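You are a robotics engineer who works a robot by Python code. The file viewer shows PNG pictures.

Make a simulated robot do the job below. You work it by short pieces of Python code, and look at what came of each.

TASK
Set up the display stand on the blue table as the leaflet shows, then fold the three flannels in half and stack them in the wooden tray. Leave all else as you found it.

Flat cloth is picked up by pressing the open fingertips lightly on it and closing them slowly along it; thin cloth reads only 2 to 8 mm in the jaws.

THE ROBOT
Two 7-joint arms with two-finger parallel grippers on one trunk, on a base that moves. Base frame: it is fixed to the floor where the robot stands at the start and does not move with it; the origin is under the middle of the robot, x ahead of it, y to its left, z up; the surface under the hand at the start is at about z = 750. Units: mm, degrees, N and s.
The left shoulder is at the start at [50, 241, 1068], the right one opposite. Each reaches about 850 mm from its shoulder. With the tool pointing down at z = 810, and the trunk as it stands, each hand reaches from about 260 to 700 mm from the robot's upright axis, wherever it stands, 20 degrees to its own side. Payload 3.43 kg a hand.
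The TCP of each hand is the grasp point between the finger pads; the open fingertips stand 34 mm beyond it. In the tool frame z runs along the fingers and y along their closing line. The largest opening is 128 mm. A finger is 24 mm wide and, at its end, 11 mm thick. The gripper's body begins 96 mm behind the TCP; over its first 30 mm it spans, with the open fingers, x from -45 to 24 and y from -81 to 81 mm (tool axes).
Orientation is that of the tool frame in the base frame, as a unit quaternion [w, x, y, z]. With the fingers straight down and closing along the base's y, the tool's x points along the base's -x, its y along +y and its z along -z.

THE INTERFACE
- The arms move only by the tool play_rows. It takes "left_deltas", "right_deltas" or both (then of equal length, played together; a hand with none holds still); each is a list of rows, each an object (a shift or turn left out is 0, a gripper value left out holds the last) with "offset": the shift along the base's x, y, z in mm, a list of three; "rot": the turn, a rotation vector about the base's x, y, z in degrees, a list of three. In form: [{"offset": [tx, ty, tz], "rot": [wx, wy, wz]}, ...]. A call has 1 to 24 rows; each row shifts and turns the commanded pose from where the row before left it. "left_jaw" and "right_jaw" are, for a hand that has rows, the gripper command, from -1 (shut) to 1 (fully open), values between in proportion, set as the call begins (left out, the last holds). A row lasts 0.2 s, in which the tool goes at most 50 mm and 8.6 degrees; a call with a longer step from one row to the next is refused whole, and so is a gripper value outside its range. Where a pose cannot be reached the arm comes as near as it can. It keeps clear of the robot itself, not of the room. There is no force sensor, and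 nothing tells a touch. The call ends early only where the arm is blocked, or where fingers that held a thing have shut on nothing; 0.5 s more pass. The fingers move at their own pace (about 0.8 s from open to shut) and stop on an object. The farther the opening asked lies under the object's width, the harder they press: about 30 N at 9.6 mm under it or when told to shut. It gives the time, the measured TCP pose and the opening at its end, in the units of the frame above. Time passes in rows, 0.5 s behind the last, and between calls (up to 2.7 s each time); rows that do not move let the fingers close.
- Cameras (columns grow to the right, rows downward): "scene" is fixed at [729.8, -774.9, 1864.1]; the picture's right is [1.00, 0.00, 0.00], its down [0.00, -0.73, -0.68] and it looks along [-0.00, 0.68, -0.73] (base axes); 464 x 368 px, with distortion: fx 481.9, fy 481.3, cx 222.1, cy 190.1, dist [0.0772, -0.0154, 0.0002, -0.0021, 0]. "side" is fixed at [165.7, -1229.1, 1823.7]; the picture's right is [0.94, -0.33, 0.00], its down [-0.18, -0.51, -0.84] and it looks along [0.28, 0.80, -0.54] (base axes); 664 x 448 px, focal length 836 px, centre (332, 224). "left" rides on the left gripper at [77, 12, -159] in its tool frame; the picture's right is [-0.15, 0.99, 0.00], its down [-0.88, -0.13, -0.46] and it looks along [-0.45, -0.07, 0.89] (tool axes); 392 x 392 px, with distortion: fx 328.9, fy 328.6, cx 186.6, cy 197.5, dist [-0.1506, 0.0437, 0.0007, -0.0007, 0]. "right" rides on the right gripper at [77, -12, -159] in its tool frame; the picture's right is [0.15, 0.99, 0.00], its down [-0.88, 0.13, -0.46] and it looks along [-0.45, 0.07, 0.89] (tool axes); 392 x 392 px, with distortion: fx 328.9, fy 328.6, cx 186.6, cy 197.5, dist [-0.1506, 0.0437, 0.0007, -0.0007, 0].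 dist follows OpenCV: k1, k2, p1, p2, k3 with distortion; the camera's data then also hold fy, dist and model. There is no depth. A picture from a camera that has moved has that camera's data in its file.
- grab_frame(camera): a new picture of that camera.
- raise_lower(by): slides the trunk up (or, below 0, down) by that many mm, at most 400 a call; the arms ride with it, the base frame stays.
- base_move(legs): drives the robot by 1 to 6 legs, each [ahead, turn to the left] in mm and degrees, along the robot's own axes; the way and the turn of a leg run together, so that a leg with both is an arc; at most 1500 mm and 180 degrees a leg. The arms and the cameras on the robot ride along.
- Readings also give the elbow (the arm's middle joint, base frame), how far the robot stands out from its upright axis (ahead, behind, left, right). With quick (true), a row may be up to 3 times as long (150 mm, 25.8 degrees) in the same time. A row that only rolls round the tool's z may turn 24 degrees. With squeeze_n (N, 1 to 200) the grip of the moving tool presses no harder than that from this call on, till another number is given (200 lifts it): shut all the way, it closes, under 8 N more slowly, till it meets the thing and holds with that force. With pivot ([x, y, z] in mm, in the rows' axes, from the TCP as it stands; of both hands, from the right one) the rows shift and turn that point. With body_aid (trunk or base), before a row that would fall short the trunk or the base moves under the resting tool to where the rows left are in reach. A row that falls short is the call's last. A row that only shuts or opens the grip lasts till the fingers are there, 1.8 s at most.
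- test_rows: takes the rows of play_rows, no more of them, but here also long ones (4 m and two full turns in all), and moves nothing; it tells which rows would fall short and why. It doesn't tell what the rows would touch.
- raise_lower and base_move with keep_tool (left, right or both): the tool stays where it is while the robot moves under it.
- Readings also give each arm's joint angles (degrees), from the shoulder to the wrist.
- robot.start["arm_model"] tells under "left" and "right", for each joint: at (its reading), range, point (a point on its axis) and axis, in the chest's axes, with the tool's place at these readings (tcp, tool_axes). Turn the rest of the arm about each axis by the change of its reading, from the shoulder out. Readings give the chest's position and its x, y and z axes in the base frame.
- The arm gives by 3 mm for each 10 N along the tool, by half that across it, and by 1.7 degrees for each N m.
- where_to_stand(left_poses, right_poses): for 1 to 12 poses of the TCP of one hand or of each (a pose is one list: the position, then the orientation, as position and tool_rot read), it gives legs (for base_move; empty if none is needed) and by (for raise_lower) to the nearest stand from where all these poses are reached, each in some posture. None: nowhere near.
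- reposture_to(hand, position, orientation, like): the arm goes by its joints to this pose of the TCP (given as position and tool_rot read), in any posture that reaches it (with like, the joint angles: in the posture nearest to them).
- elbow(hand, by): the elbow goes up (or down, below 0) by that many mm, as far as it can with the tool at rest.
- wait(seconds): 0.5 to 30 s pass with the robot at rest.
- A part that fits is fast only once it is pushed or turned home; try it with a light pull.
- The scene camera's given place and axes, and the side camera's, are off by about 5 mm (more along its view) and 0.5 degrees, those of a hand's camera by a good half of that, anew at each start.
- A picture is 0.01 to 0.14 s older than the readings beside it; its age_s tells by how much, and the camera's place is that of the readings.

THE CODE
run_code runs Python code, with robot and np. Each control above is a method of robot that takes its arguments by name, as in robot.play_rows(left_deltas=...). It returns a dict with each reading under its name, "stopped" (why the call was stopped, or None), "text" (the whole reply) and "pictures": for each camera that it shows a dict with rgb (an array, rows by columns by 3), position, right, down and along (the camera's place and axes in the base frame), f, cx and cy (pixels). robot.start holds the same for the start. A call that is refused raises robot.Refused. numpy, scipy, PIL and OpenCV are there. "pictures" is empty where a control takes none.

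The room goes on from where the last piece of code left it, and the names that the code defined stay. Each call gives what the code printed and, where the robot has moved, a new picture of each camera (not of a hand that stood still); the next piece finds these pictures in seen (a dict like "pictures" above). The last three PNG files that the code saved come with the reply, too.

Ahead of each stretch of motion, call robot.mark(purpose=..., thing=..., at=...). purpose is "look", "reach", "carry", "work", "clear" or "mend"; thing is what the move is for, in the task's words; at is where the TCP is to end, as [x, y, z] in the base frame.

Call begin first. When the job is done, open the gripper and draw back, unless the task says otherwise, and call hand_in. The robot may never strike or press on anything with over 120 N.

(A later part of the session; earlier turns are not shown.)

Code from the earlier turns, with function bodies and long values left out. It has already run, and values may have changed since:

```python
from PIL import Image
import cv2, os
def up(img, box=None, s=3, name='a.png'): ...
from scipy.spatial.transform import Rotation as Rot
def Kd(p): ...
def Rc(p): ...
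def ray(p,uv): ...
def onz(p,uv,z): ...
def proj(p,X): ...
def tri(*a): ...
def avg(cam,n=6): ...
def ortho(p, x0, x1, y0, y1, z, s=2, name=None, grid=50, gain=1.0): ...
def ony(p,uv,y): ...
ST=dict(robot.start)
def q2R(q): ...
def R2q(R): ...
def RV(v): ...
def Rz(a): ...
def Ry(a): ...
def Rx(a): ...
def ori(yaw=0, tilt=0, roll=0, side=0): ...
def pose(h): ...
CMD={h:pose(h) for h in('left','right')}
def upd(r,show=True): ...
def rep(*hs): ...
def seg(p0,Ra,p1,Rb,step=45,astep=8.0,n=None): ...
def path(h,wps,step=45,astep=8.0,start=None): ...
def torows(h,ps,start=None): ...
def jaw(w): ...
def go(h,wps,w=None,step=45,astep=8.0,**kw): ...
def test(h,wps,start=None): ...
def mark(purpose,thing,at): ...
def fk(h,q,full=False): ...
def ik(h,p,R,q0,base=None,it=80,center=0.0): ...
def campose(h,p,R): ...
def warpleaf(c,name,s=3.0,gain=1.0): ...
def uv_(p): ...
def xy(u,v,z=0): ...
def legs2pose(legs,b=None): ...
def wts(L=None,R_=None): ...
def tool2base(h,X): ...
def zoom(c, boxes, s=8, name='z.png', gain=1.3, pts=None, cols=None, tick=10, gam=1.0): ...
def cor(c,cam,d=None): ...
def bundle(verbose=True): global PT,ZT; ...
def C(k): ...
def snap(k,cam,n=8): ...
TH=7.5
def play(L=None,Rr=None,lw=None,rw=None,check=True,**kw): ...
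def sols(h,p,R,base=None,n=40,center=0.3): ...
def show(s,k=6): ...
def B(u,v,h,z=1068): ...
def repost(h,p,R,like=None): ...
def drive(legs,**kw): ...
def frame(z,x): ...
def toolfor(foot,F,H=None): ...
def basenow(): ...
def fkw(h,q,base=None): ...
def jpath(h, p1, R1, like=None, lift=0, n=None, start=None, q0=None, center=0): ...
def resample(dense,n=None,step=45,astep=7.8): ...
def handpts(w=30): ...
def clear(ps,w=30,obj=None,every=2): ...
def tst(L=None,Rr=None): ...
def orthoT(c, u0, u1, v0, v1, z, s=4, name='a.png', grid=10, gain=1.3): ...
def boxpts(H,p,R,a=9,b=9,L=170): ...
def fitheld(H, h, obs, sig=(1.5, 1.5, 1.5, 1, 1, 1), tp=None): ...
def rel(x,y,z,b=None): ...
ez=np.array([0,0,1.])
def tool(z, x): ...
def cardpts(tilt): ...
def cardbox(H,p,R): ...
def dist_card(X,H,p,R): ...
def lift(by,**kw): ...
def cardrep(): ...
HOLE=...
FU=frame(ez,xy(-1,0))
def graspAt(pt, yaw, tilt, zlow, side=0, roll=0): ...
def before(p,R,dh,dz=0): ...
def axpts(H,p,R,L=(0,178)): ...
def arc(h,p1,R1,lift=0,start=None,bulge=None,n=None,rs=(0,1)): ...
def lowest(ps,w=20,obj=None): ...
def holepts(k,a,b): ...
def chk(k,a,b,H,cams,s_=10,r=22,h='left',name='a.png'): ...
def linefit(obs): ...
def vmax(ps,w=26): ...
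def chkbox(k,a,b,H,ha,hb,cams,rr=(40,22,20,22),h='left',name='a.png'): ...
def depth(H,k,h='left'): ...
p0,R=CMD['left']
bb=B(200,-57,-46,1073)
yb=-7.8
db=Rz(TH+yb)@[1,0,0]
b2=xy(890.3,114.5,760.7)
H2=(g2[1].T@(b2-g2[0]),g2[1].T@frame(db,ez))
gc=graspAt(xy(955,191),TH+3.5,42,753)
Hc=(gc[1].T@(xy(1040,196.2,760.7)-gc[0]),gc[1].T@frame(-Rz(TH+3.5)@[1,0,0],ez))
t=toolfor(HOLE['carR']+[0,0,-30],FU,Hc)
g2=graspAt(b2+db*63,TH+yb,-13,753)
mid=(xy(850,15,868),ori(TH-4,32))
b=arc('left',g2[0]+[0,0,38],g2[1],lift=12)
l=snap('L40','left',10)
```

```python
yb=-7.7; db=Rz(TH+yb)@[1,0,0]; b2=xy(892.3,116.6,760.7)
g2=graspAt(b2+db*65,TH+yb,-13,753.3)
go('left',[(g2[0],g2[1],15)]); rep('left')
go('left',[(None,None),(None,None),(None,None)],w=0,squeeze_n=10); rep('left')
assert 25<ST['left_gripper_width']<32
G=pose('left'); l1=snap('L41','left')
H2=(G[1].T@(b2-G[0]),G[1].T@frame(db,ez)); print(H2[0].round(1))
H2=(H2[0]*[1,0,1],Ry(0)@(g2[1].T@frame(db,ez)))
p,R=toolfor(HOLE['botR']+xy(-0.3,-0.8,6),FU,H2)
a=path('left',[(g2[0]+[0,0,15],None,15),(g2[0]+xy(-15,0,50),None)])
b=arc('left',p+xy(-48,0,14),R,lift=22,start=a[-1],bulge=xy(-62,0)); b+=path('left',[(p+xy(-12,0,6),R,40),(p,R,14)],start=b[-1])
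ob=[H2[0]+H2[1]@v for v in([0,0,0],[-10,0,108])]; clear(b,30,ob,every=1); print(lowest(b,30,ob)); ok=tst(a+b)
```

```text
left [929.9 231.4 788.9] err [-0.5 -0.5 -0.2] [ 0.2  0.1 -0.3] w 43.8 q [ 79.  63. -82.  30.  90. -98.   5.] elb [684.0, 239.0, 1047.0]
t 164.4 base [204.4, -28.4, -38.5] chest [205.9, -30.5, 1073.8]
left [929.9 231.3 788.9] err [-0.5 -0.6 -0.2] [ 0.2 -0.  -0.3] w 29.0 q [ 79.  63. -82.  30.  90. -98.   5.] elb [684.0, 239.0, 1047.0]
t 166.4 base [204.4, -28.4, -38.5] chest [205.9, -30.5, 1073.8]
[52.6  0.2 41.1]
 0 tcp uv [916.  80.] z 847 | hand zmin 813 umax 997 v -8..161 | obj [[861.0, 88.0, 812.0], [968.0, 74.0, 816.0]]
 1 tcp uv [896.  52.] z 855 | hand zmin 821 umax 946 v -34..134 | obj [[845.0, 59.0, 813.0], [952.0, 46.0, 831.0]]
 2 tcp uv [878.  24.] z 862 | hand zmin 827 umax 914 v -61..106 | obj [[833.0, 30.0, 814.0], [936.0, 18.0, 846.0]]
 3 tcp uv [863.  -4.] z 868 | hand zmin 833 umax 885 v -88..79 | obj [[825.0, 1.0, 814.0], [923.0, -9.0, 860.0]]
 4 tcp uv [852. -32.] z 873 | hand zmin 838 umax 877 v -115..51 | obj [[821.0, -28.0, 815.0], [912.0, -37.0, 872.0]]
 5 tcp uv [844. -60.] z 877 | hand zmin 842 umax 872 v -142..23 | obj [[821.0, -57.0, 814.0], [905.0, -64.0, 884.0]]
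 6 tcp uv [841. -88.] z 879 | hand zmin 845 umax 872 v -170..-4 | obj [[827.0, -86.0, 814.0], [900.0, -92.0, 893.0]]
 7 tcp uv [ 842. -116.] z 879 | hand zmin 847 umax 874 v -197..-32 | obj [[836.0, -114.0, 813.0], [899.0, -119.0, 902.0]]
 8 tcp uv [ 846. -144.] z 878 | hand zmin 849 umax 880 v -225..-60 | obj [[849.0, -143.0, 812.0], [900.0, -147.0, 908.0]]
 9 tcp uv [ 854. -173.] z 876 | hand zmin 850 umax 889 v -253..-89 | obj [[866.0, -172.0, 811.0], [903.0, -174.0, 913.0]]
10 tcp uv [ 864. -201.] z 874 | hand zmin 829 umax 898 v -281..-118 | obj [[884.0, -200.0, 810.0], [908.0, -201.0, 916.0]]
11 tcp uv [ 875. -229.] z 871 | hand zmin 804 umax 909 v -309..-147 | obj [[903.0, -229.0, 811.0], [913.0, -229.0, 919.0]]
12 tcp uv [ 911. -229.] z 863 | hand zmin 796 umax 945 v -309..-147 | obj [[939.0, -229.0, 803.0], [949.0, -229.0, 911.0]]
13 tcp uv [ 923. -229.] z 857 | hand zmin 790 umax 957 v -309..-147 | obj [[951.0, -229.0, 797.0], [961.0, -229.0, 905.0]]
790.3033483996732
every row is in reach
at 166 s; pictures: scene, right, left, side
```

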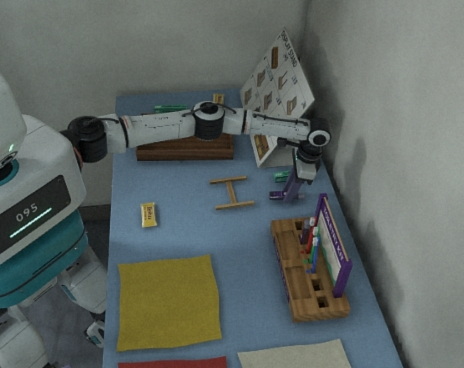

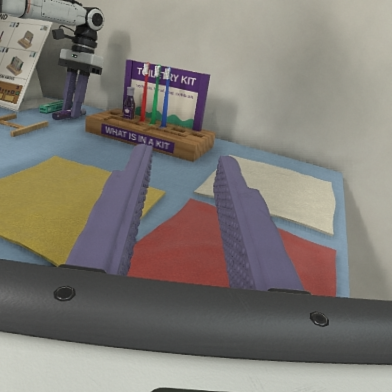

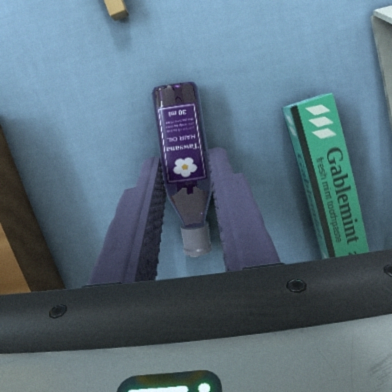

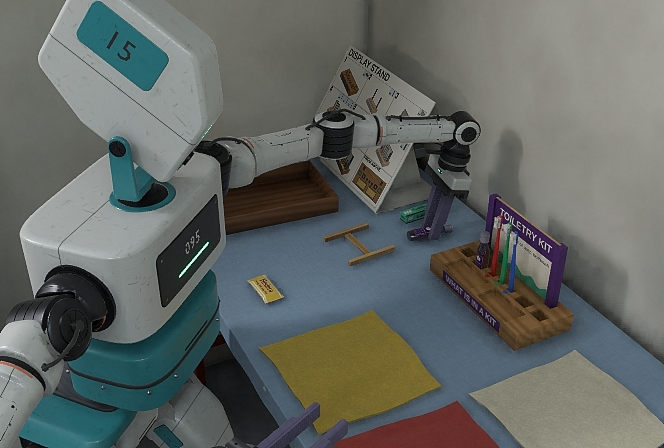

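```python
mark('carry','second bottle',p+[0,0,-36])
play(a+b); rep('left')
l=snap('L42','left'); s=snap('S8','scene'); d=snap('D8','side'); c=snap('R17','right')
chkbox('botR',13,17.5,H2,10,13.5,[l,c,s,d],rr=(40,16,20,22))
cb=np.array([[102,y,z] for y in(-35,35) for z in(-145,-190)]); pl_,Rl_=pose('left'); cbw=cb@Rl_.T+pl_
u=proj(c,cbw); m=u.mean(0); u2=proj(d,cbw); m2=u2.mean(0)
zoom([c,d],[(max(m[0]-40,0),m[1]-50,max(m[0]-40,0)+90,m[1]+30),(m2[0]-40,m2[1]-50,m2[0]+40,m2[1]+30)],6,'b.png',1.6,[u,u2])
```

```text
left [ 944.4 -106.2  857.9] err [-0.1  0.1  0.8] [-0.2  0.3 -0.1] w 29.0 q [  76.   45. -100.   94.    3.  -93.  110.] elb [700.0, 147.0, 1014.0]
t 170.1 base [204.4, -28.4, -38.5] chest [205.9, -30.4, 1073.4]
foot - hole [-0.7 -0.9] 6.7
at 170 s; pictures: scene, right, left, side, a.png, b.png
```

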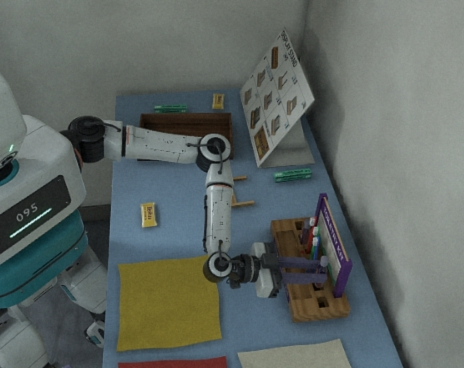

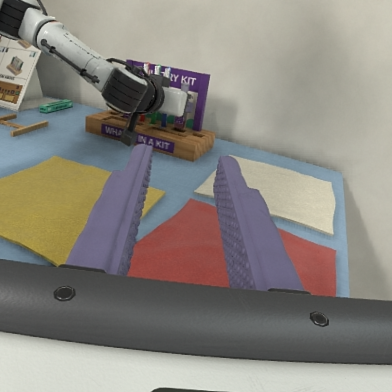

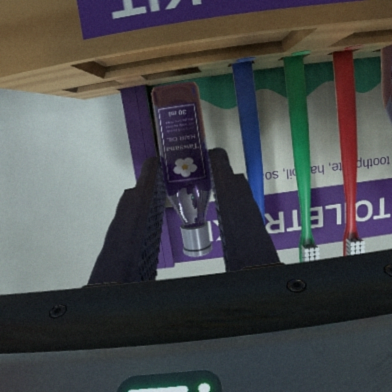

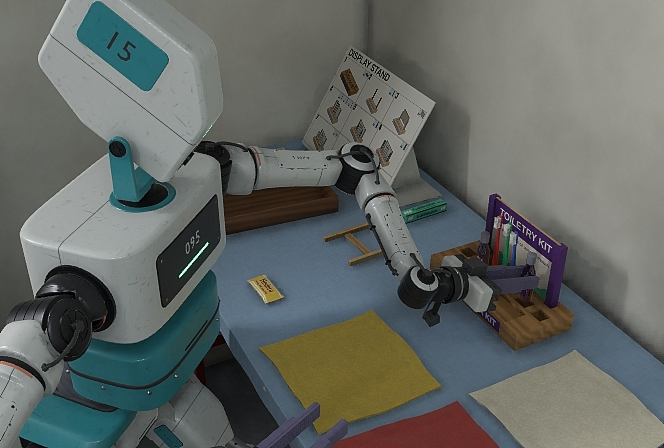

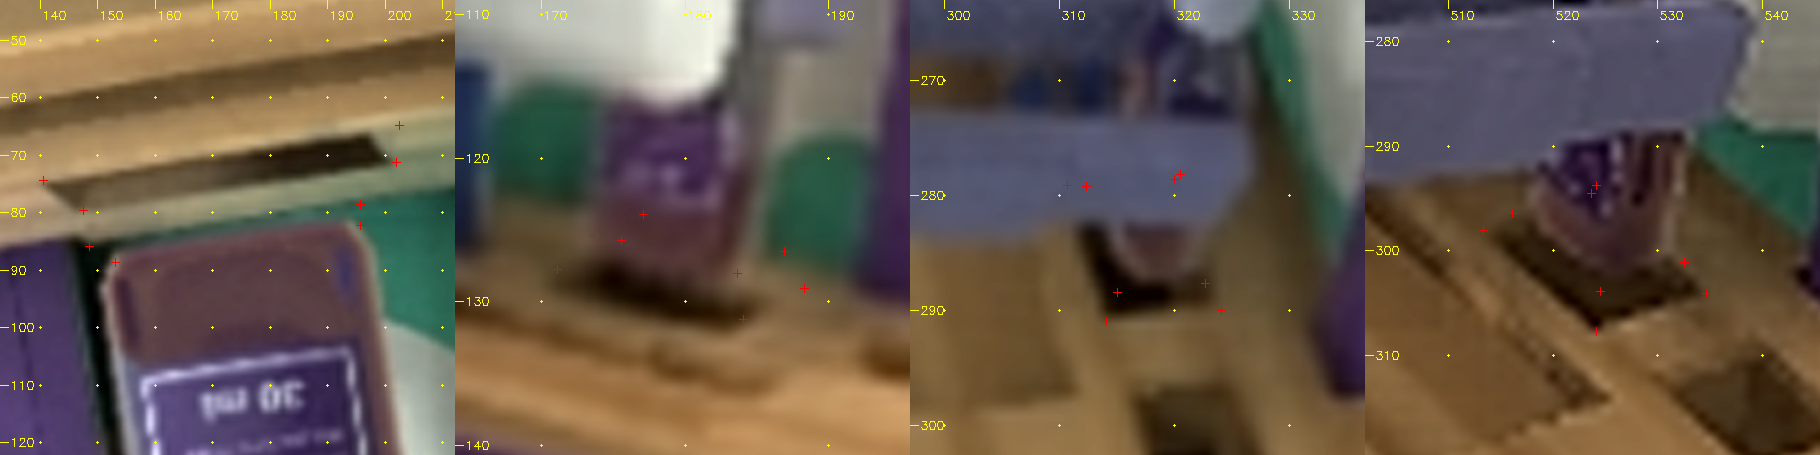

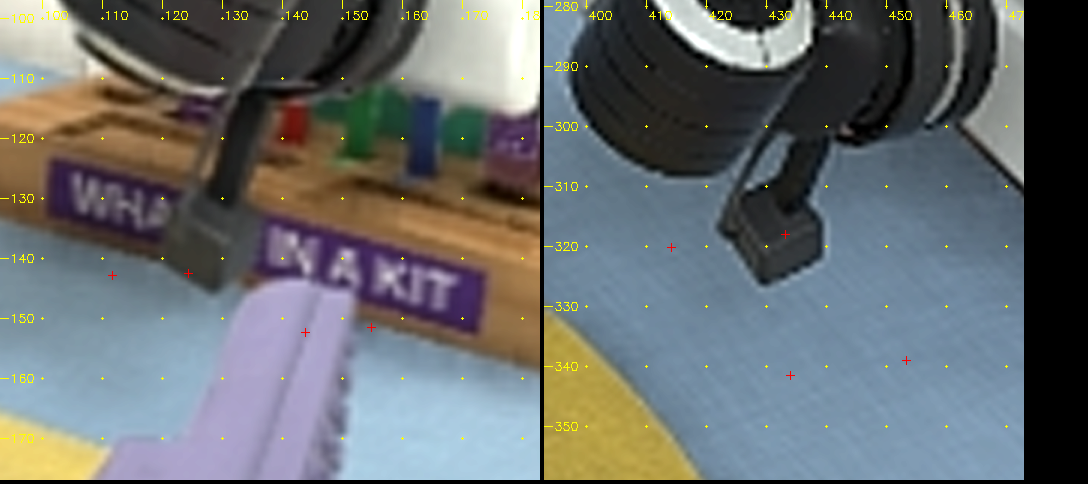

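```python
Ft=RV(xy(0,1.5))@FU
t1=toolfor(HOLE['botR']+xy(-0.3,-0.8,-6),FU,H2); t2=toolfor(HOLE['botR']+xy(-0.7,-0.8,-24),Ft,H2); t3=toolfor(HOLE['botR']+xy(-0.7,-0.8,-31.5),Ft,H2)
print(lowest([t3],30))
go('left',[(t1[0],t1[1],6),(t2[0],t2[1],9),(t3[0],t3[1],4)]); rep('left'); print(depth(H2,'botR'))
p0,R=CMD['left']
mark('clear','second bottle',p0-R[:,2]*55)
go('left',[(p0,R)],w=38)
go('left',[(p0-R[:,2]*55+[0,0,8],R,28)]); rep('left')
l=snap('L43','left'); c=snap('R17','right'); d=snap('D8','side')
T=[orthoT(C(k),905,1065,150,270,771,5,None,10,1.4) for k in('L40','L41','R8')]
Image.fromarray(np.hstack(T)).save('a.png')
zoom([l,d],[(0,20,392,280),(450,190,590,330)],2.5,'b.png',1.5)
```

```text
757.8419471982429
left [ 945.8 -106.1  821.8] err [0.1 0.1 1.5] [0.1 0.  0. ] w 29.0 q [  72.   43. -100.   90.    2.  -91.  113.] elb [696.0, 140.0, 997.0]
t 171.7 base [204.4, -28.4, -38.5] chest [205.7, -30.4, 1073.5]
-29.9797609674838
left [ 892.7 -112.9  842.7] err [-0.2  0.2  0.6] [ 0.  -0.  -0.1] w 37.8 q [  73.   43. -100.  101.    3. -102.  113.] elb [697.0, 139.0, 1002.0]
t 173.9 base [204.4, -28.4, -38.5] chest [205.9, -30.5, 1073.9]
at 174 s; pictures: scene, right, left, side, a.png, b.png
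```

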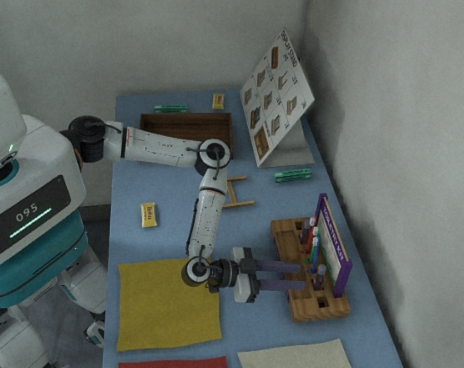

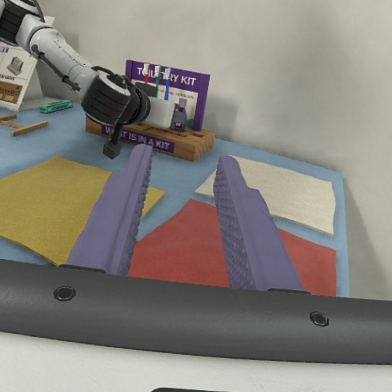

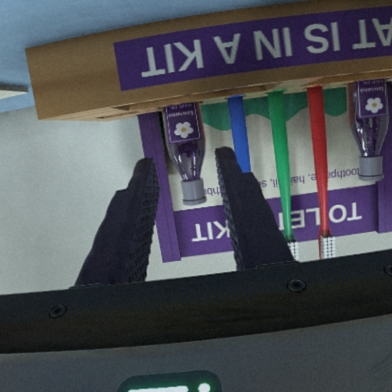

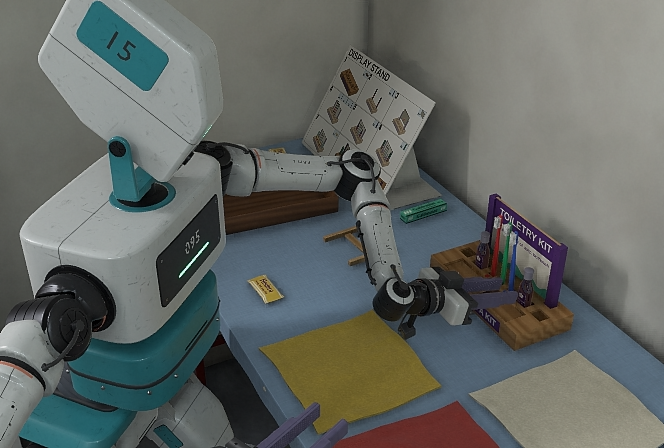

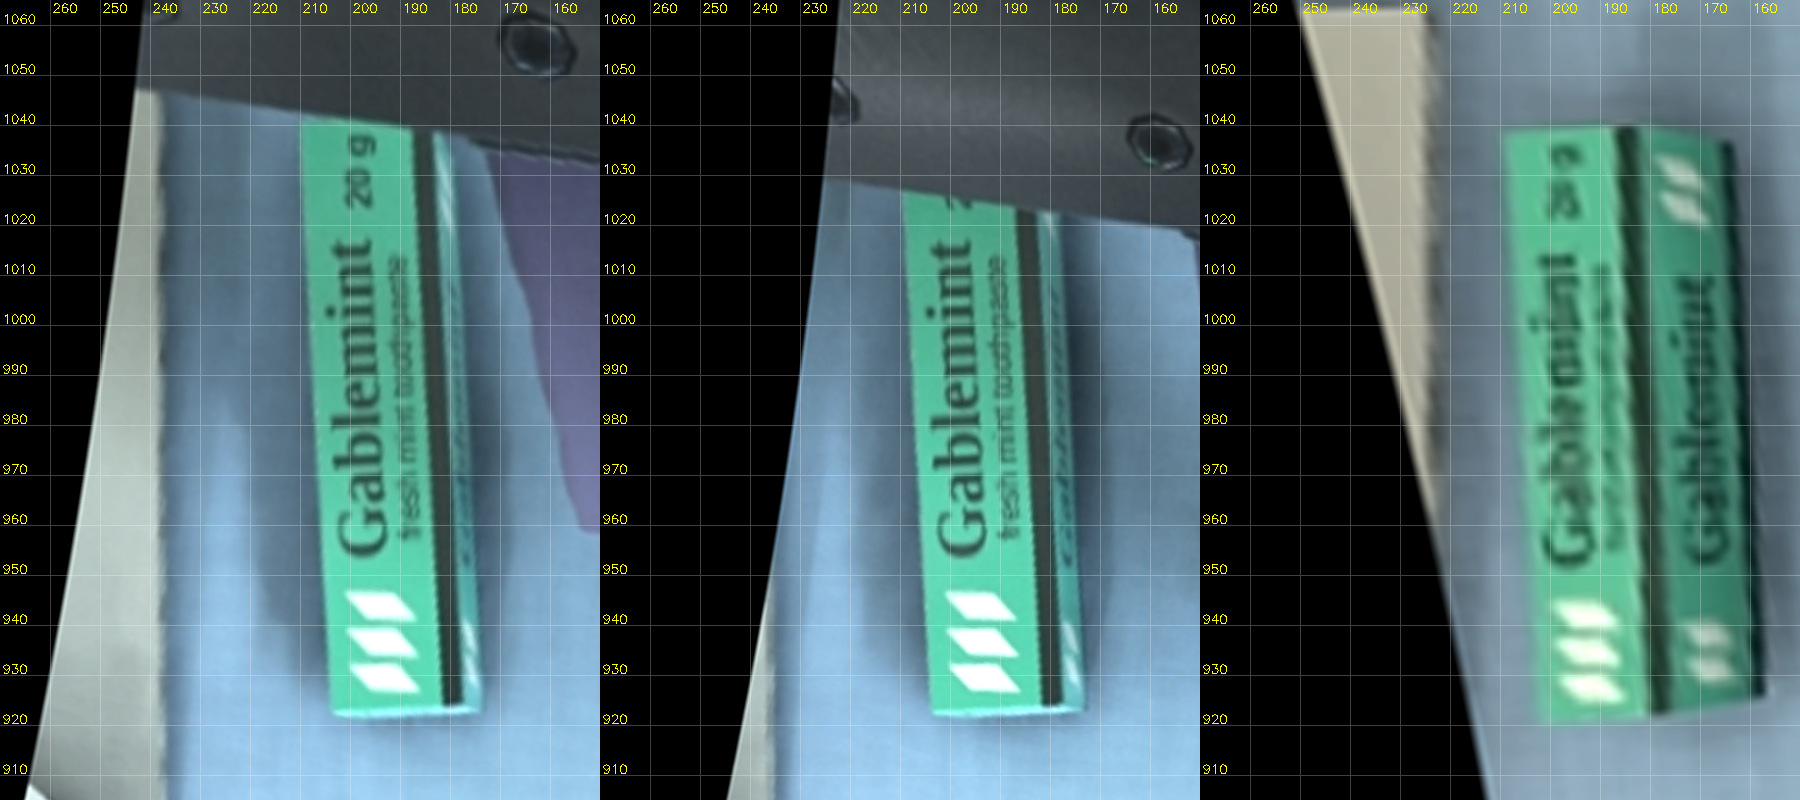

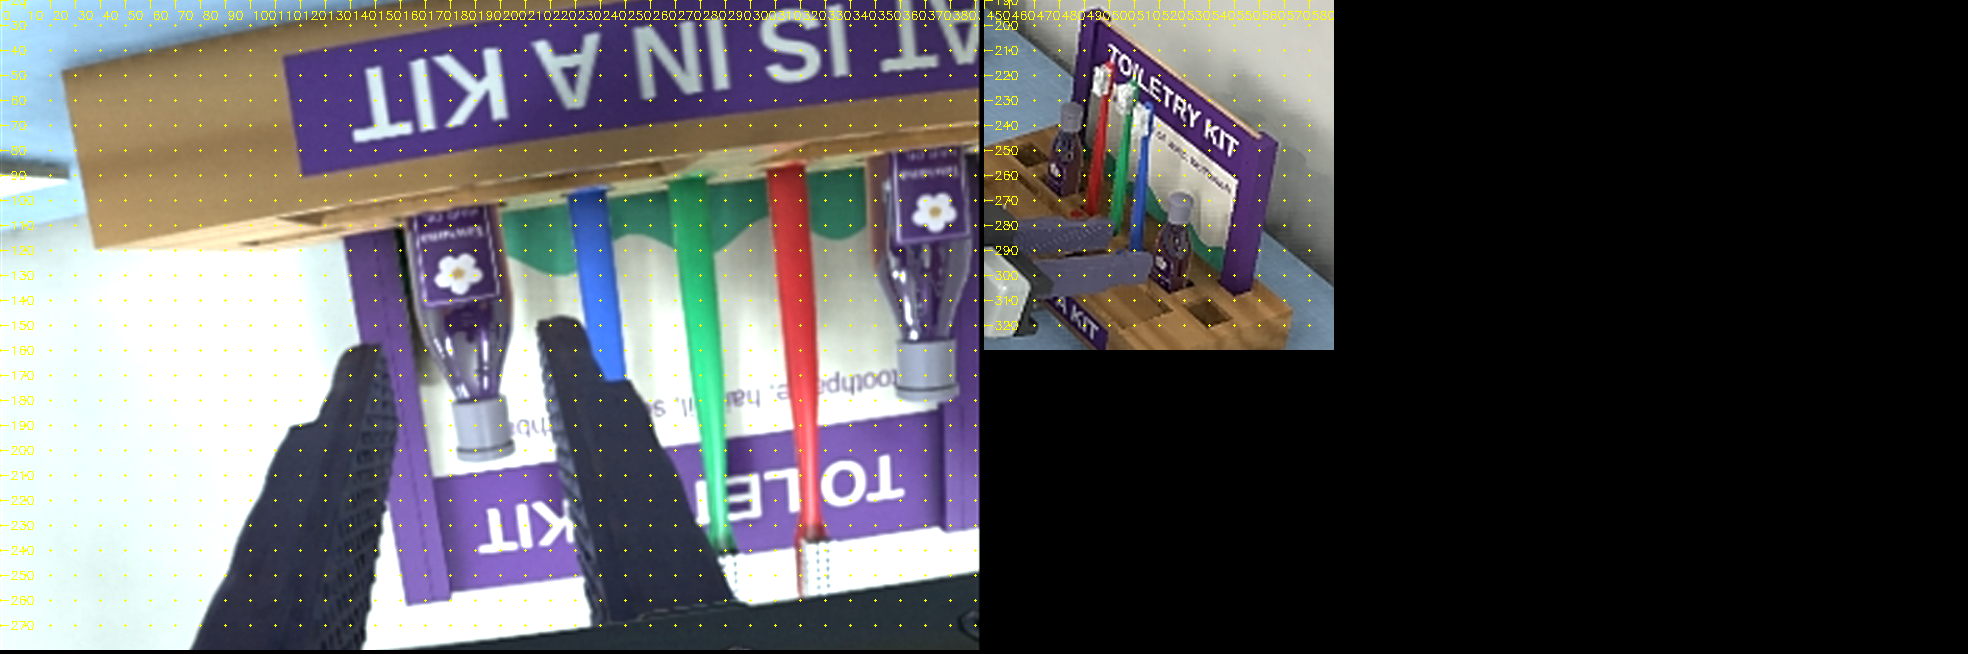

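```python
def leafgap(ps,w=44):
    m=1e9
    for p_,R_ in ps:
        X=(handpts(w)@R_.T+p_)@Rz(TH); d=np.maximum((885+(X[:,2]-751)*0.577-X[:,0])*0.866,0); e=np.maximum(246-X[:,1],0); t=np.maximum(X[:,2]-1012,0)
        m=min(m,np.sqrt(d**2+e**2+t**2).min())
    return m
yc=3.0; dc=Rz(TH+yc)@[1,0,0]; c1=xy(923,190.7,760.8)
gc=graspAt(c1+dc*33,TH+yc,42,753)
b=arc('left',gc[0]+xy(-22,0,34),gc[1],lift=35,bulge=xy(-20,0))
clear(b,40); print('leaflet gap',leafgap(b+[gc],40),lowest(b,40)); assert leafgap(b+[gc],40)>5
mark('reach','toothpaste carton',gc[0])
play(b,lw=40); rep('left')
l=snap('L44','left',10)
orthoT(l,900,1060,150,270,771,6,'a.png',10,1.4)
```

```text
0 tcp uv [ 869. -186.] z 850 | hand zmin 798 umax 904 v -267..-105
 2 tcp uv [ 869. -101.] z 864 | hand zmin 831 umax 904 v -183..-20
 4 tcp uv [876. -15.] z 865 | hand zmin 838 umax 910 v -98..65
 6 tcp uv [890.  70.] z 854 | hand zmin 824 umax 924 v -14..149
 8 tcp uv [909. 152.] z 832 | hand zmin 800 umax 942 v 65..230
 9 tcp uv [920. 192.] z 820 | hand zmin 787 umax 952 v 105..270
leaflet gap 14.53339507015906 787.7431448254774
left [887.3 310.7 820.8] err [0.1 0.5 0.5] [ 0.1 -0.1 -0.4] w 40.9 q [ 74. 116. -95. 111.  47. -44.  68.] elb [488.0, 422.0, 1104.0]
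t 176.4 base [204.4, -28.4, -38.5] chest [205.9, -30.6, 1073.7]
at 176 s; pictures: scene, left, side, a.png
```

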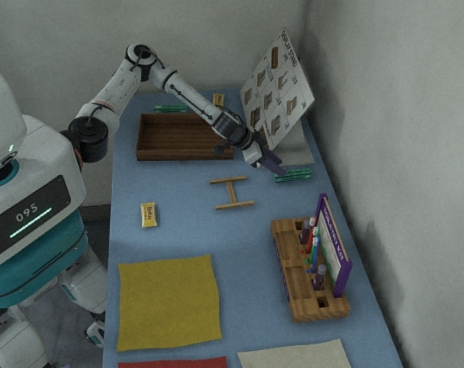

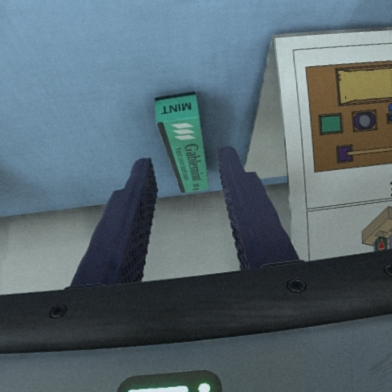

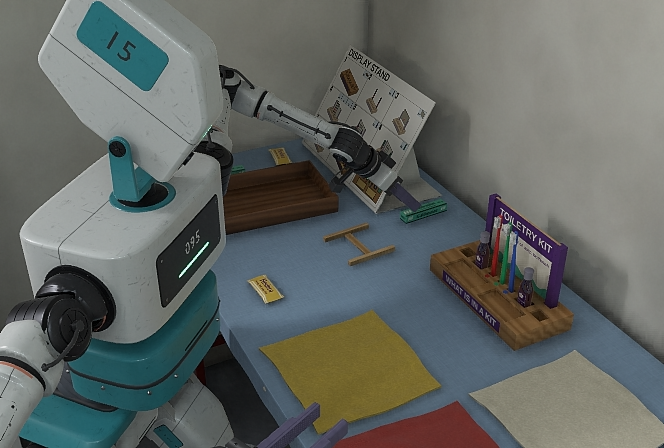

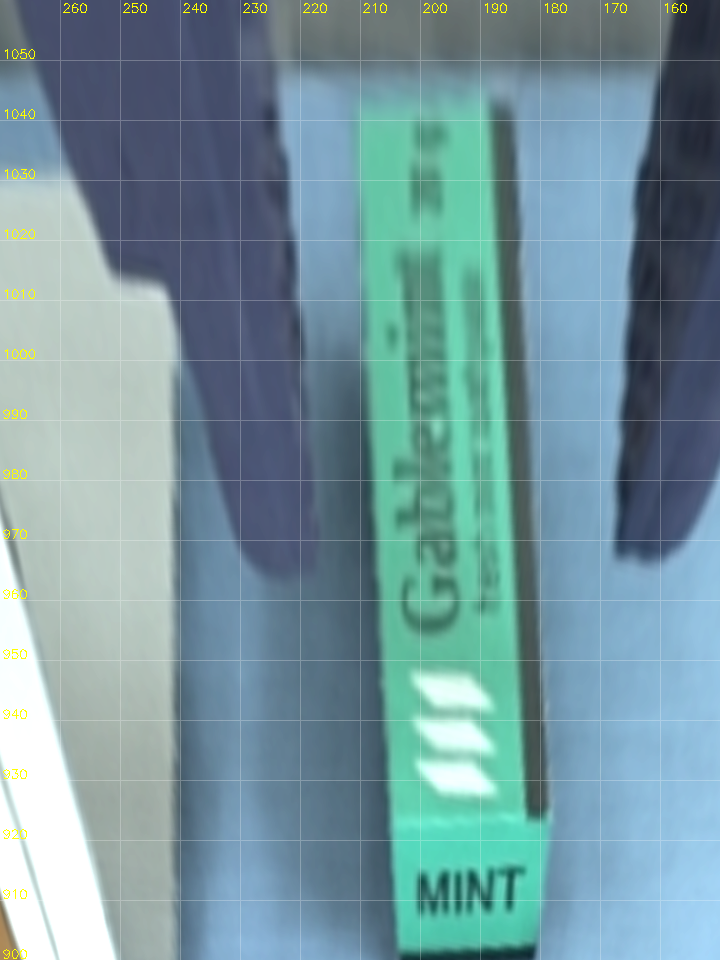

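```python
rep()
print(FU, gc, c1, dc)
a=snap('sc50','scene',4); b=snap('sd50','side',4); l=snap('L50','left',4); r=snap('R50','right',4)
Image.fromarray(np.hstack([cv2.resize(a['rgb'],None,fx=2,fy=2,interpolation=cv2.INTER_CUBIC)])).save('a.png')
Image.fromarray(cv2.resize(b['rgb'],None,fx=2,fy=2,interpolation=cv2.INTER_CUBIC)).save('b.png')
Image.fromarray(cv2.resize(np.hstack([l['rgb'],r['rgb']]),None,fx=2,fy=2,interpolation=cv2.INTER_CUBIC)).save('c.png')
```

```text
left [887.3 310.7 820.8] err [0.1 0.5 0.5] [ 0.1 -0.1 -0.4] w 40.9 q [ 74. 116. -95. 111.  47. -44.  68.] elb [488.0, 422.0, 1104.0]
right [ 426.  -423.9  934.9] err [-0.1 -0.3 -0.2] [ 0.  -0.   0.2] w 40.2 q [  22.   80.  -45.  118.    2.   37. -114.] elb [-64.0, -511.0, 1017.0]
t 176.4 base [204.4, -28.4, -38.5] chest [205.9, -30.6, 1073.7]
[[-0.99144486  0.13052619  0.        ]
 [-0.13052619 -0.99144486  0.        ]
 [ 0.          0.          1.        ]] (array([909.05860132, 313.03717298, 786.29649134]), array([[-0.7307008 , -0.18223553,  0.65792595],
       [-0.13542739,  0.98325491,  0.12193937],
       [-0.66913061,  0.        , -0.74314483]])) [890.21226219 309.54421048 760.8       ] [0.98325491 0.18223553 0.        ]
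at 176 s; pictures: a.png, b.png, c.png
```

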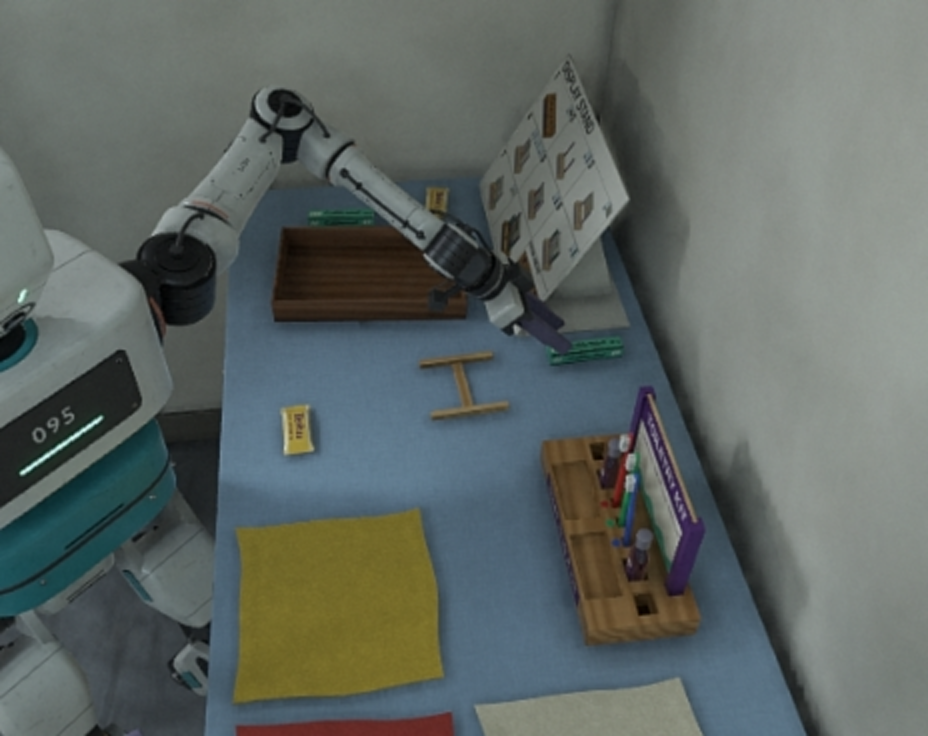

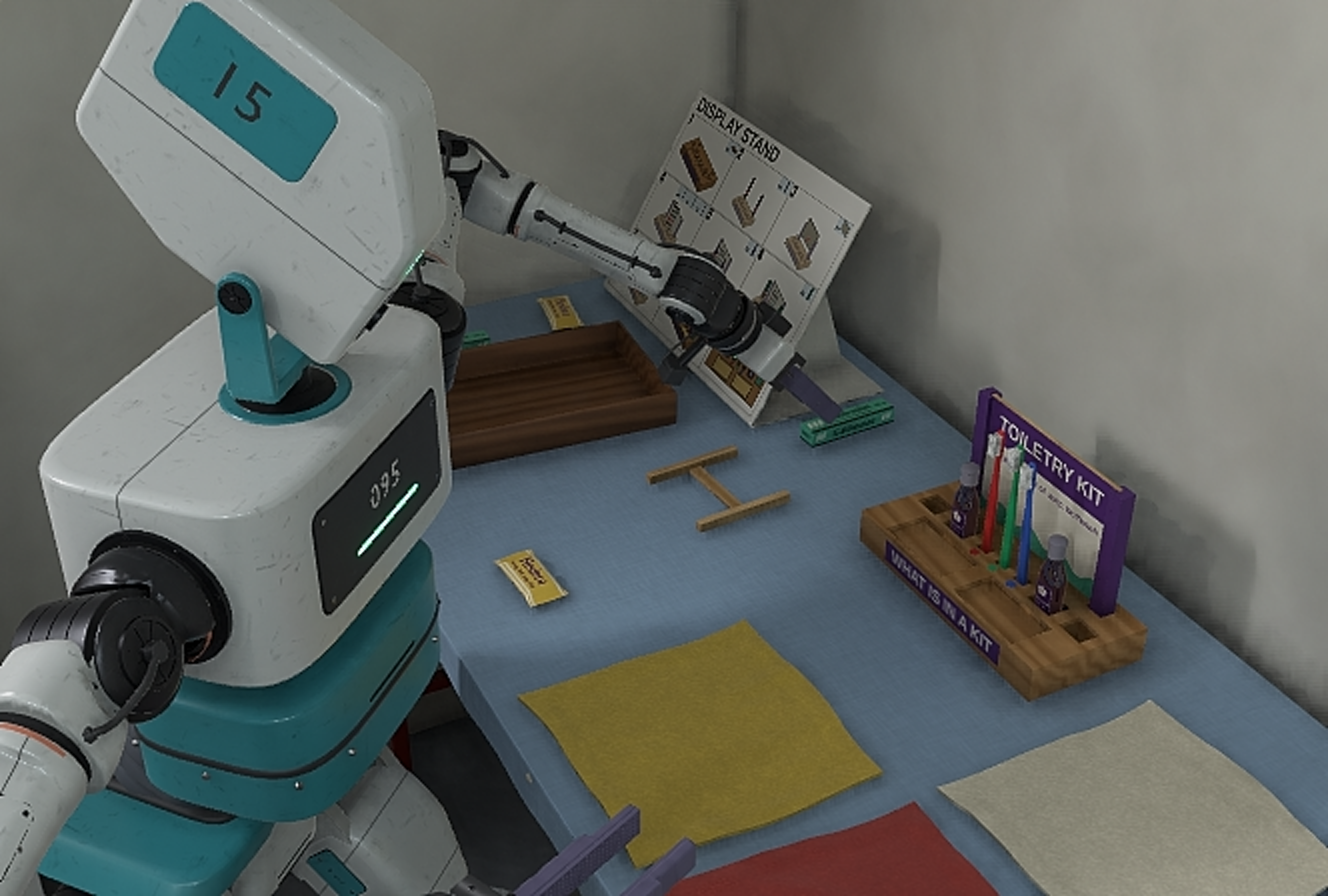

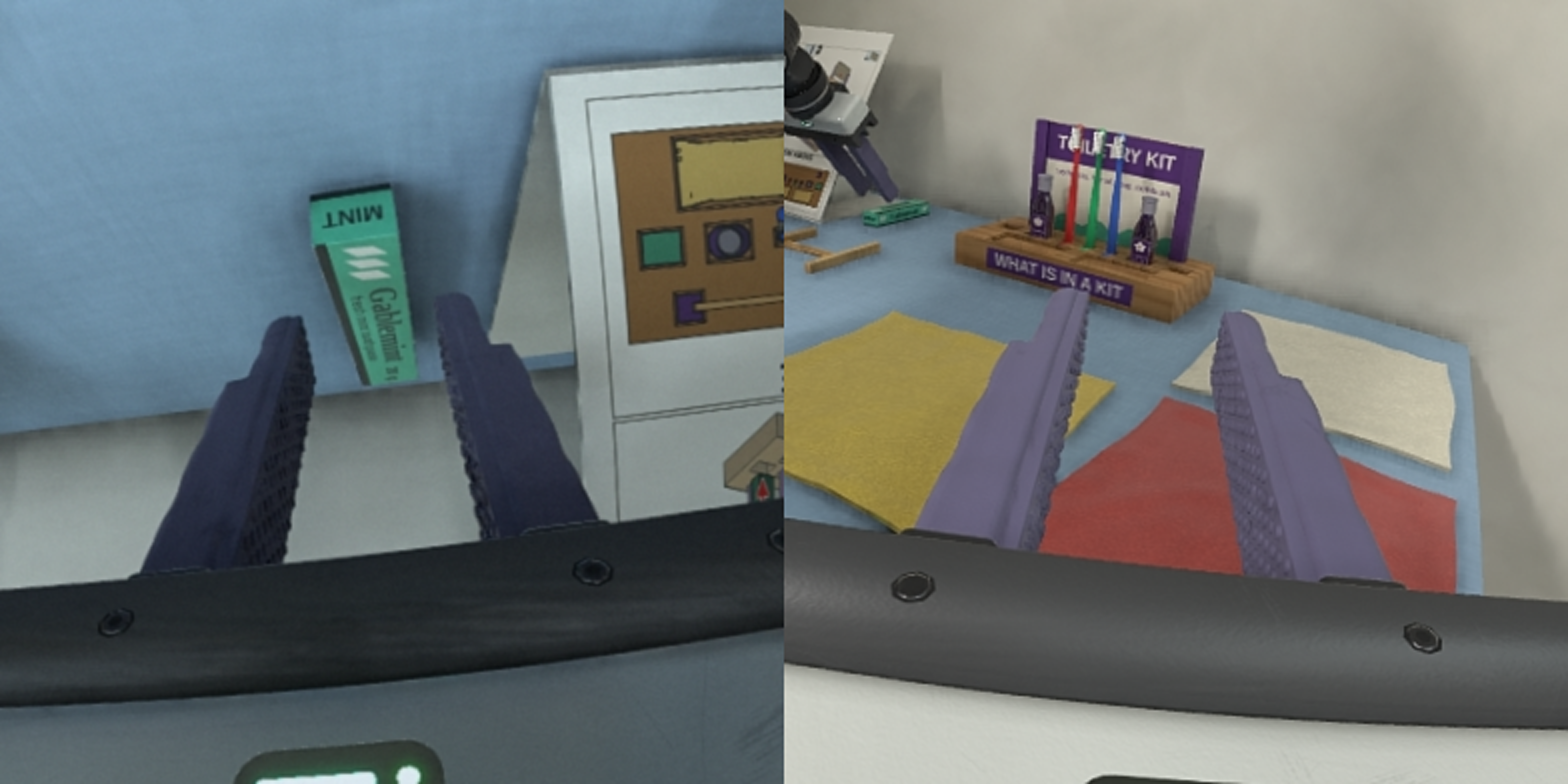

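```python
print(leafgap([gc],40), lowest([gc],40))
mark('reach','toothpaste carton',gc[0])
go('left',[(gc[0],gc[1],25)])
rep('left')
play(L=[CMD['left']]*5,lw=0,squeeze_n=8)
rep('left')
G=pose('left')
l=snap('L51','left',4)
Image.fromarray(cv2.resize(l['rgb'],None,fx=2,fy=2,interpolation=cv2.INTER_CUBIC)).save('a.png')
```

```text
14.53339507015906 753.7431448254774
left [908.6 313.6 786.4] err [-0.5  0.6  0.1] [ 0.2 -0.1 -0.2] w 40.9 q [  73.  110. -100.  104.   43.  -40.   73.] elb [516.0, 412.0, 1095.0]
t 177.2 base [204.4, -28.4, -38.5] chest [205.8, -30.5, 1073.7]
left [908.6 312.5 786.2] err [-0.5 -0.5 -0.1] [ 0.2 -0.1 -0.2] w 26.2 q [  73.  110. -100.  104.   43.  -40.   73.] elb [516.0, 412.0, 1095.0]
t 179.5 base [204.4, -28.4, -38.5] chest [205.9, -30.5, 1073.7]
at 180 s; pictures: scene, left, side, a.png
```

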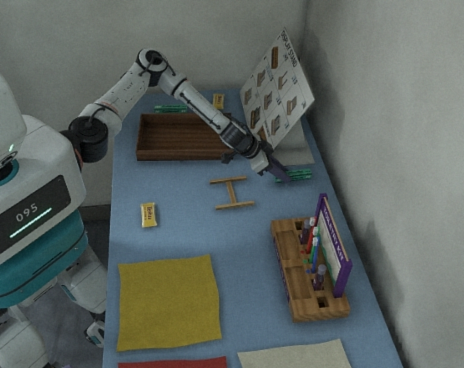

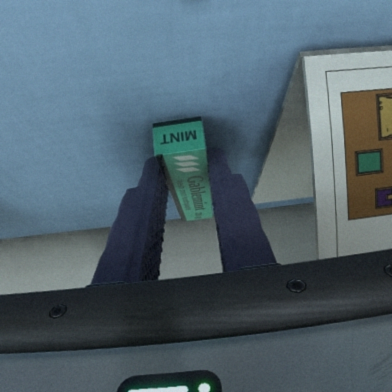

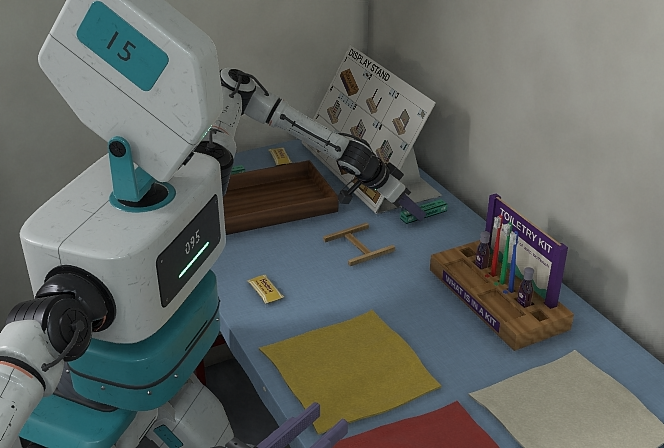

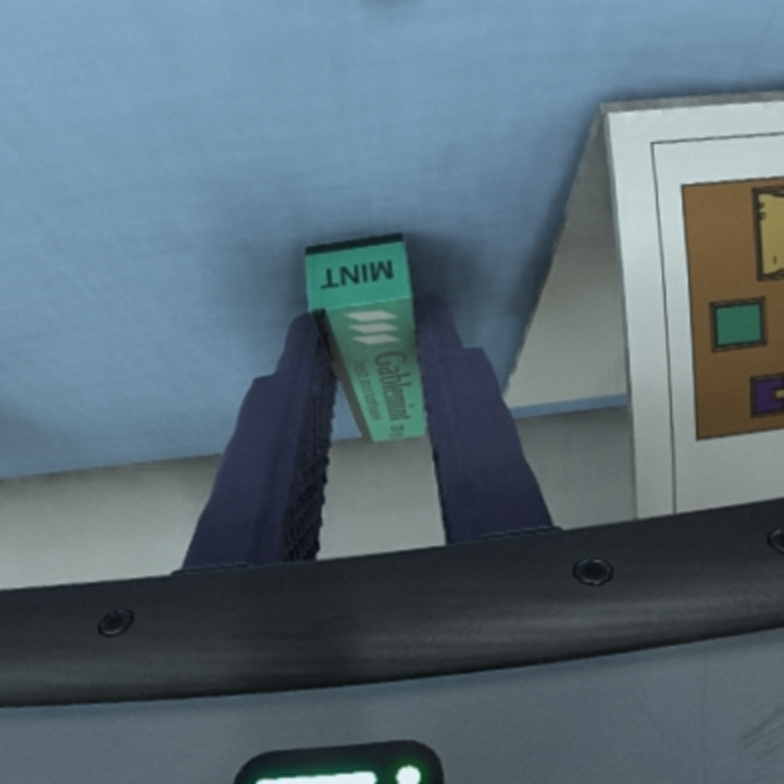

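```python
G=CMD['left']
Hc=[G[1].T@(c1+dc*118.5-G[0]), G[1].T@frame(-dc,ez)]; Hc[0][1]=0; Hc=tuple(Hc)
print(Hc)
pI,RI=toolfor(HOLE['carR']+[0,0,7],FU,Hc); print(pI,uv_(pI)); print(np.degrees(Rot.from_matrix(RI@ori(TH,48,180).T).as_rotvec()))
objc=np.array([Hc[0]+Hc[1]@np.array([x,y,z]) for z in(0,118.5) for x in(-10,10) for y in(-13,13)])
def bez(P,s):
    P=[np.array(p,float) for p in P]
    while len(P)>1: P=[a+(b-a)*s for a,b in zip(P[:-1],P[1:])]
    return P[0]
def sstep(s,a,b): f=np.clip((s-a)/(b-a),0,1); return f
def track(h,ps,q0=None,base=None,pr=True):
    q=np.array(q0 if q0 is not None else ST[h+'_joint angles']); out=[]
    for i,(p,R) in enumerate(ps):
        q,e,m,el=ik(h,p,R,q,base,it=40,center=0.05); out.append((q,e,m))
        if pr and (i%3==0 or i==len(ps)-1): print(i,q.round(),'err',round(e,1),'marg',round(m),'elb',el.round())
    return out
from scipy.interpolate import CubicSpline, PchipInterpolator
def spl(keys,n=None,step=45,astep=7.8):
    # keys: (s, xyz, yaw,tilt,roll[,side])
    s=np.array([k[0] for k in keys],float); P=PchipInterpolator(s,np.array([k[1] for k in keys],float)); A=PchipInterpolator(s,np.array([list(k[2:])+[0]*(6-len(k)) for k in keys],float))
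    return resample([(P(t),ori(*A(t))) for t in np.linspace(s[0],s[-1],200)],n,step,astep)
keys=[(0,G[0],TH+3,42,0),(0.08,G[0]+xy(-12,-6,35),TH+3,42,0),(0.25,xy(840,70,900),TH,45,20),(0.55,xy(790,-100,950),TH-3,47,95),(0.82,xy(820,-255,950),TH,48,165),(0.93,pI+xy(-25,0,25),TH,48,180),(1,pI,TH,48,180)]
ps=spl(keys); print(len(ps)); clear(ps,26,objc[[0,7]],2); print(leafgap(ps,26)); track('left',ps); tst(L=ps)
```

```text
(array([-56.75810131,   0.        ,  85.4141372 ]), array([[-6.69130606e-01, -3.06008931e-19,  7.43144825e-01],
       [-2.10395102e-17,  1.00000000e+00, -2.76854616e-18],
       [-7.43144825e-01, -6.65329337e-18, -6.69130606e-01]]))
[ 953.71534785 -153.62948876  896.93270271] [ 925.50350866 -276.8       ]
[ 4.90237555e-15  5.30876116e-15 -3.96010394e-15]
27
 0 tcp uv [927. 184.] z 826 | hand zmin 793 umax 958 v 97..262 | obj [[1027.0, 176.0, 791.0], [907.0, 196.0, 811.0]]
 2 tcp uv [877. 128.] z 871 | hand zmin 837 umax 909 v 39..209 | obj [[976.0, 110.0, 837.0], [859.0, 144.0, 857.0]]
 4 tcp uv [838.  64.] z 902 | hand zmin 866 umax 873 v -28..147 | obj [[933.0, 33.0, 867.0], [824.0, 85.0, 891.0]]
 6 tcp uv [822.  21.] z 920 | hand zmin 881 umax 860 v -69..112 | obj [[910.0, -21.0, 879.0], [813.0, 46.0, 912.0]]
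 8 tcp uv [810. -12.] z 932 | hand zmin 892 umax 851 v -94..94 | obj [[891.0, -61.0, 884.0], [807.0, 16.0, 930.0]]
10 tcp uv [802. -41.] z 941 | hand zmin 900 umax 842 v -110..72 | obj [[873.0, -95.0, 884.0], [803.0, -13.0, 944.0]]
12 tcp uv [795. -70.] z 947 | hand zmin 907 umax 834 v -121..42 | obj [[857.0, -125.0, 881.0], [801.0, -44.0, 955.0]]
14 tcp uv [ 790. -102.] z 949 | hand zmin 910 umax 830 v -153..11 | obj [[843.0, -153.0, 874.0], [801.0, -79.0, 962.0]]
16 tcp uv [ 788. -138.] z 949 | hand zmin 909 umax 828 v -207..-24 | obj [[834.0, -182.0, 865.0], [802.0, -120.0, 966.0]]
18 tcp uv [ 790. -176.] z 949 | hand zmin 909 umax 830 v -259..-69 | obj [[831.0, -210.0, 857.0], [807.0, -165.0, 969.0]]
20 tcp uv [ 797. -213.] z 949 | hand zmin 911 umax 836 v -304..-122 | obj [[834.0, -234.0, 852.0], [815.0, -209.0, 971.0]]
22 tcp uv [ 811. -246.] z 949 | hand zmin 914 umax 847 v -337..-161 | obj [[845.0, -252.0, 850.0], [828.0, -249.0, 971.0]]
24 tcp uv [ 853. -267.] z 941 | hand zmin 909 umax 886 v -351..-183 | obj [[888.0, -259.0, 841.0], [870.0, -277.0, 962.0]]
26 tcp uv [ 926. -277.] z 896 | hand zmin 865 umax 958 v -357..-195 | obj [[961.0, -264.0, 798.0], [941.0, -290.0, 916.0]]
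29.69406691278712
0 [ 70. 113. -91. 110.  48. -45.  70.] err 0.0 marg 34 elb [ 499.  419. 1109.]
3 [ 64. 115. -75. 133.  46. -63.  68.] err 0.0 marg 11 elb [ 496.  417. 1127.]
6 [ 57. 104. -58. 139.  49. -80.  53.] err 0.0 marg 5 elb [ 552.  394. 1113.]
9 [ 53.  91. -47. 139.  49. -95.  31.] err 0.0 marg 5 elb [ 601.  361. 1078.]
12 [  67.   78.  -57.  137.   47. -106.    9.] err 0.0 marg 7 elb [ 642.  315. 1052.]
15 [  89.   68.  -81.  132.   48. -107.   -6.] err 0.0 marg 8 elb [ 673.  265. 1075.]
18 [ 105.   56. -100.  123.   53. -103.  -21.] err 0.0 marg 12 elb [ 691.  206. 1120.]
21 [ 109.   45. -107.  111.   57.  -98.  -42.] err 0.0 marg 17 elb [ 695.  150. 1146.]
24 [ 106.   40. -107.   96.   54.  -92.  -72.] err 0.0 marg 23 elb [ 698.  123. 1135.]
26 [  95.   39. -101.   80.   47.  -83.  -87.] err 0.0 marg 32 elb [ 703.  112. 1091.]
every row is in reach
at 180 s; pictures: scene, side
```

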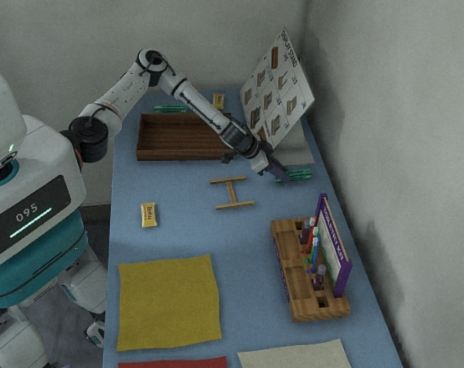

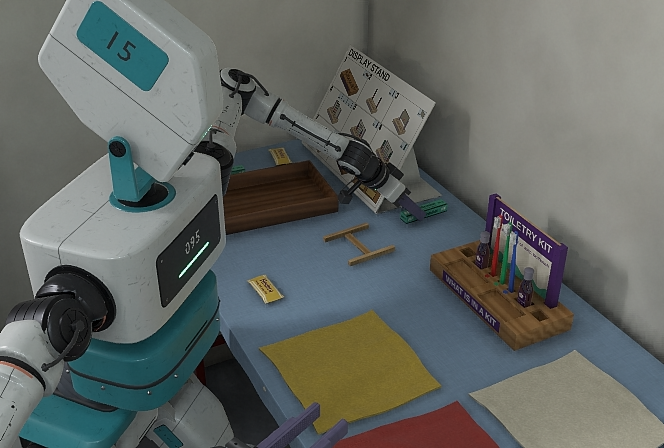

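```python
mark('carry','toothpaste carton',pI-[0,0,37])
pI2=pI+xy(-0.3,-0.8)
keys[-1]=(1,pI2,TH,48,180)
ps=spl(keys)
ps=ps[:-1]+seg(*ps[-2],*ps[-1],20,8,None)
play(L=ps[:15]); play(L=ps[15:]) if False else None
rep('left')
```

```text
left [795.5   2.2 950.1] err [-0.8 -0.   0.1] [ 0.  -0.2 -0.2] w 26.2 q [  79.   72.  -69.  135.   47. -108.   -2.] elb [664.0, 282.0, 1059.0]
t 182.9 base [204.4, -28.4, -38.5] chest [205.9, -30.5, 1074.0]
at 183 s; pictures: scene, left, side
```

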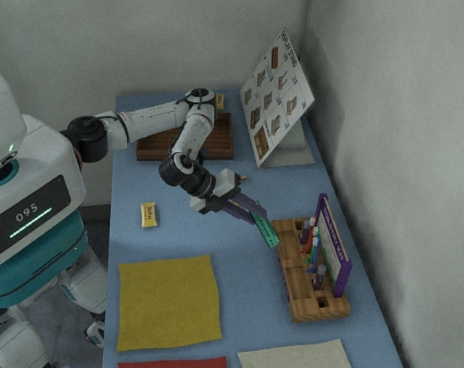

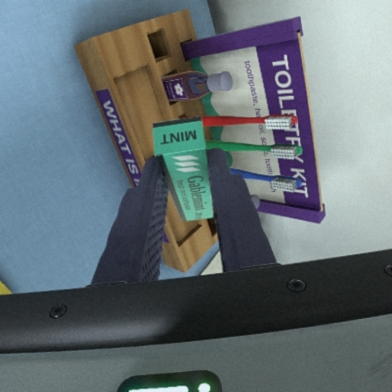

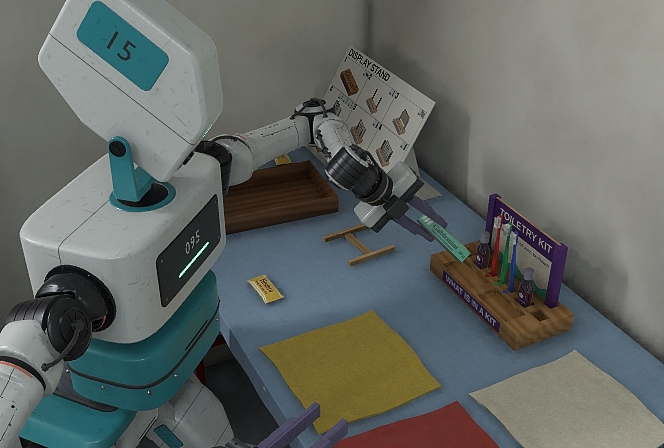

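```python
play(L=ps[15:])
rep('left')
l=snap('L52','left',4); s=snap('sc52','scene',6); d=snap('sd52','side',6); r=snap('R52','right',6)
chkbox('carR',12.75,16.25,Hc,10,13,[l,s,d,r],rr=(50,22,22,24))
```

```text
left [ 953.5 -154.6  897.5] err [-0.  -0.1  0.6] [-0.   0.  -0.1] w 26.2 q [ 88.  40. -91.  81.  41. -86. -90.] elb [706.0, 114.0, 1066.0]
t 186.2 base [204.4, -28.4, -38.5] chest [205.9, -30.5, 1074.0]
foot - hole [-0.4 -1. ] 7.6
at 186 s; pictures: scene, left, side, a.png
```

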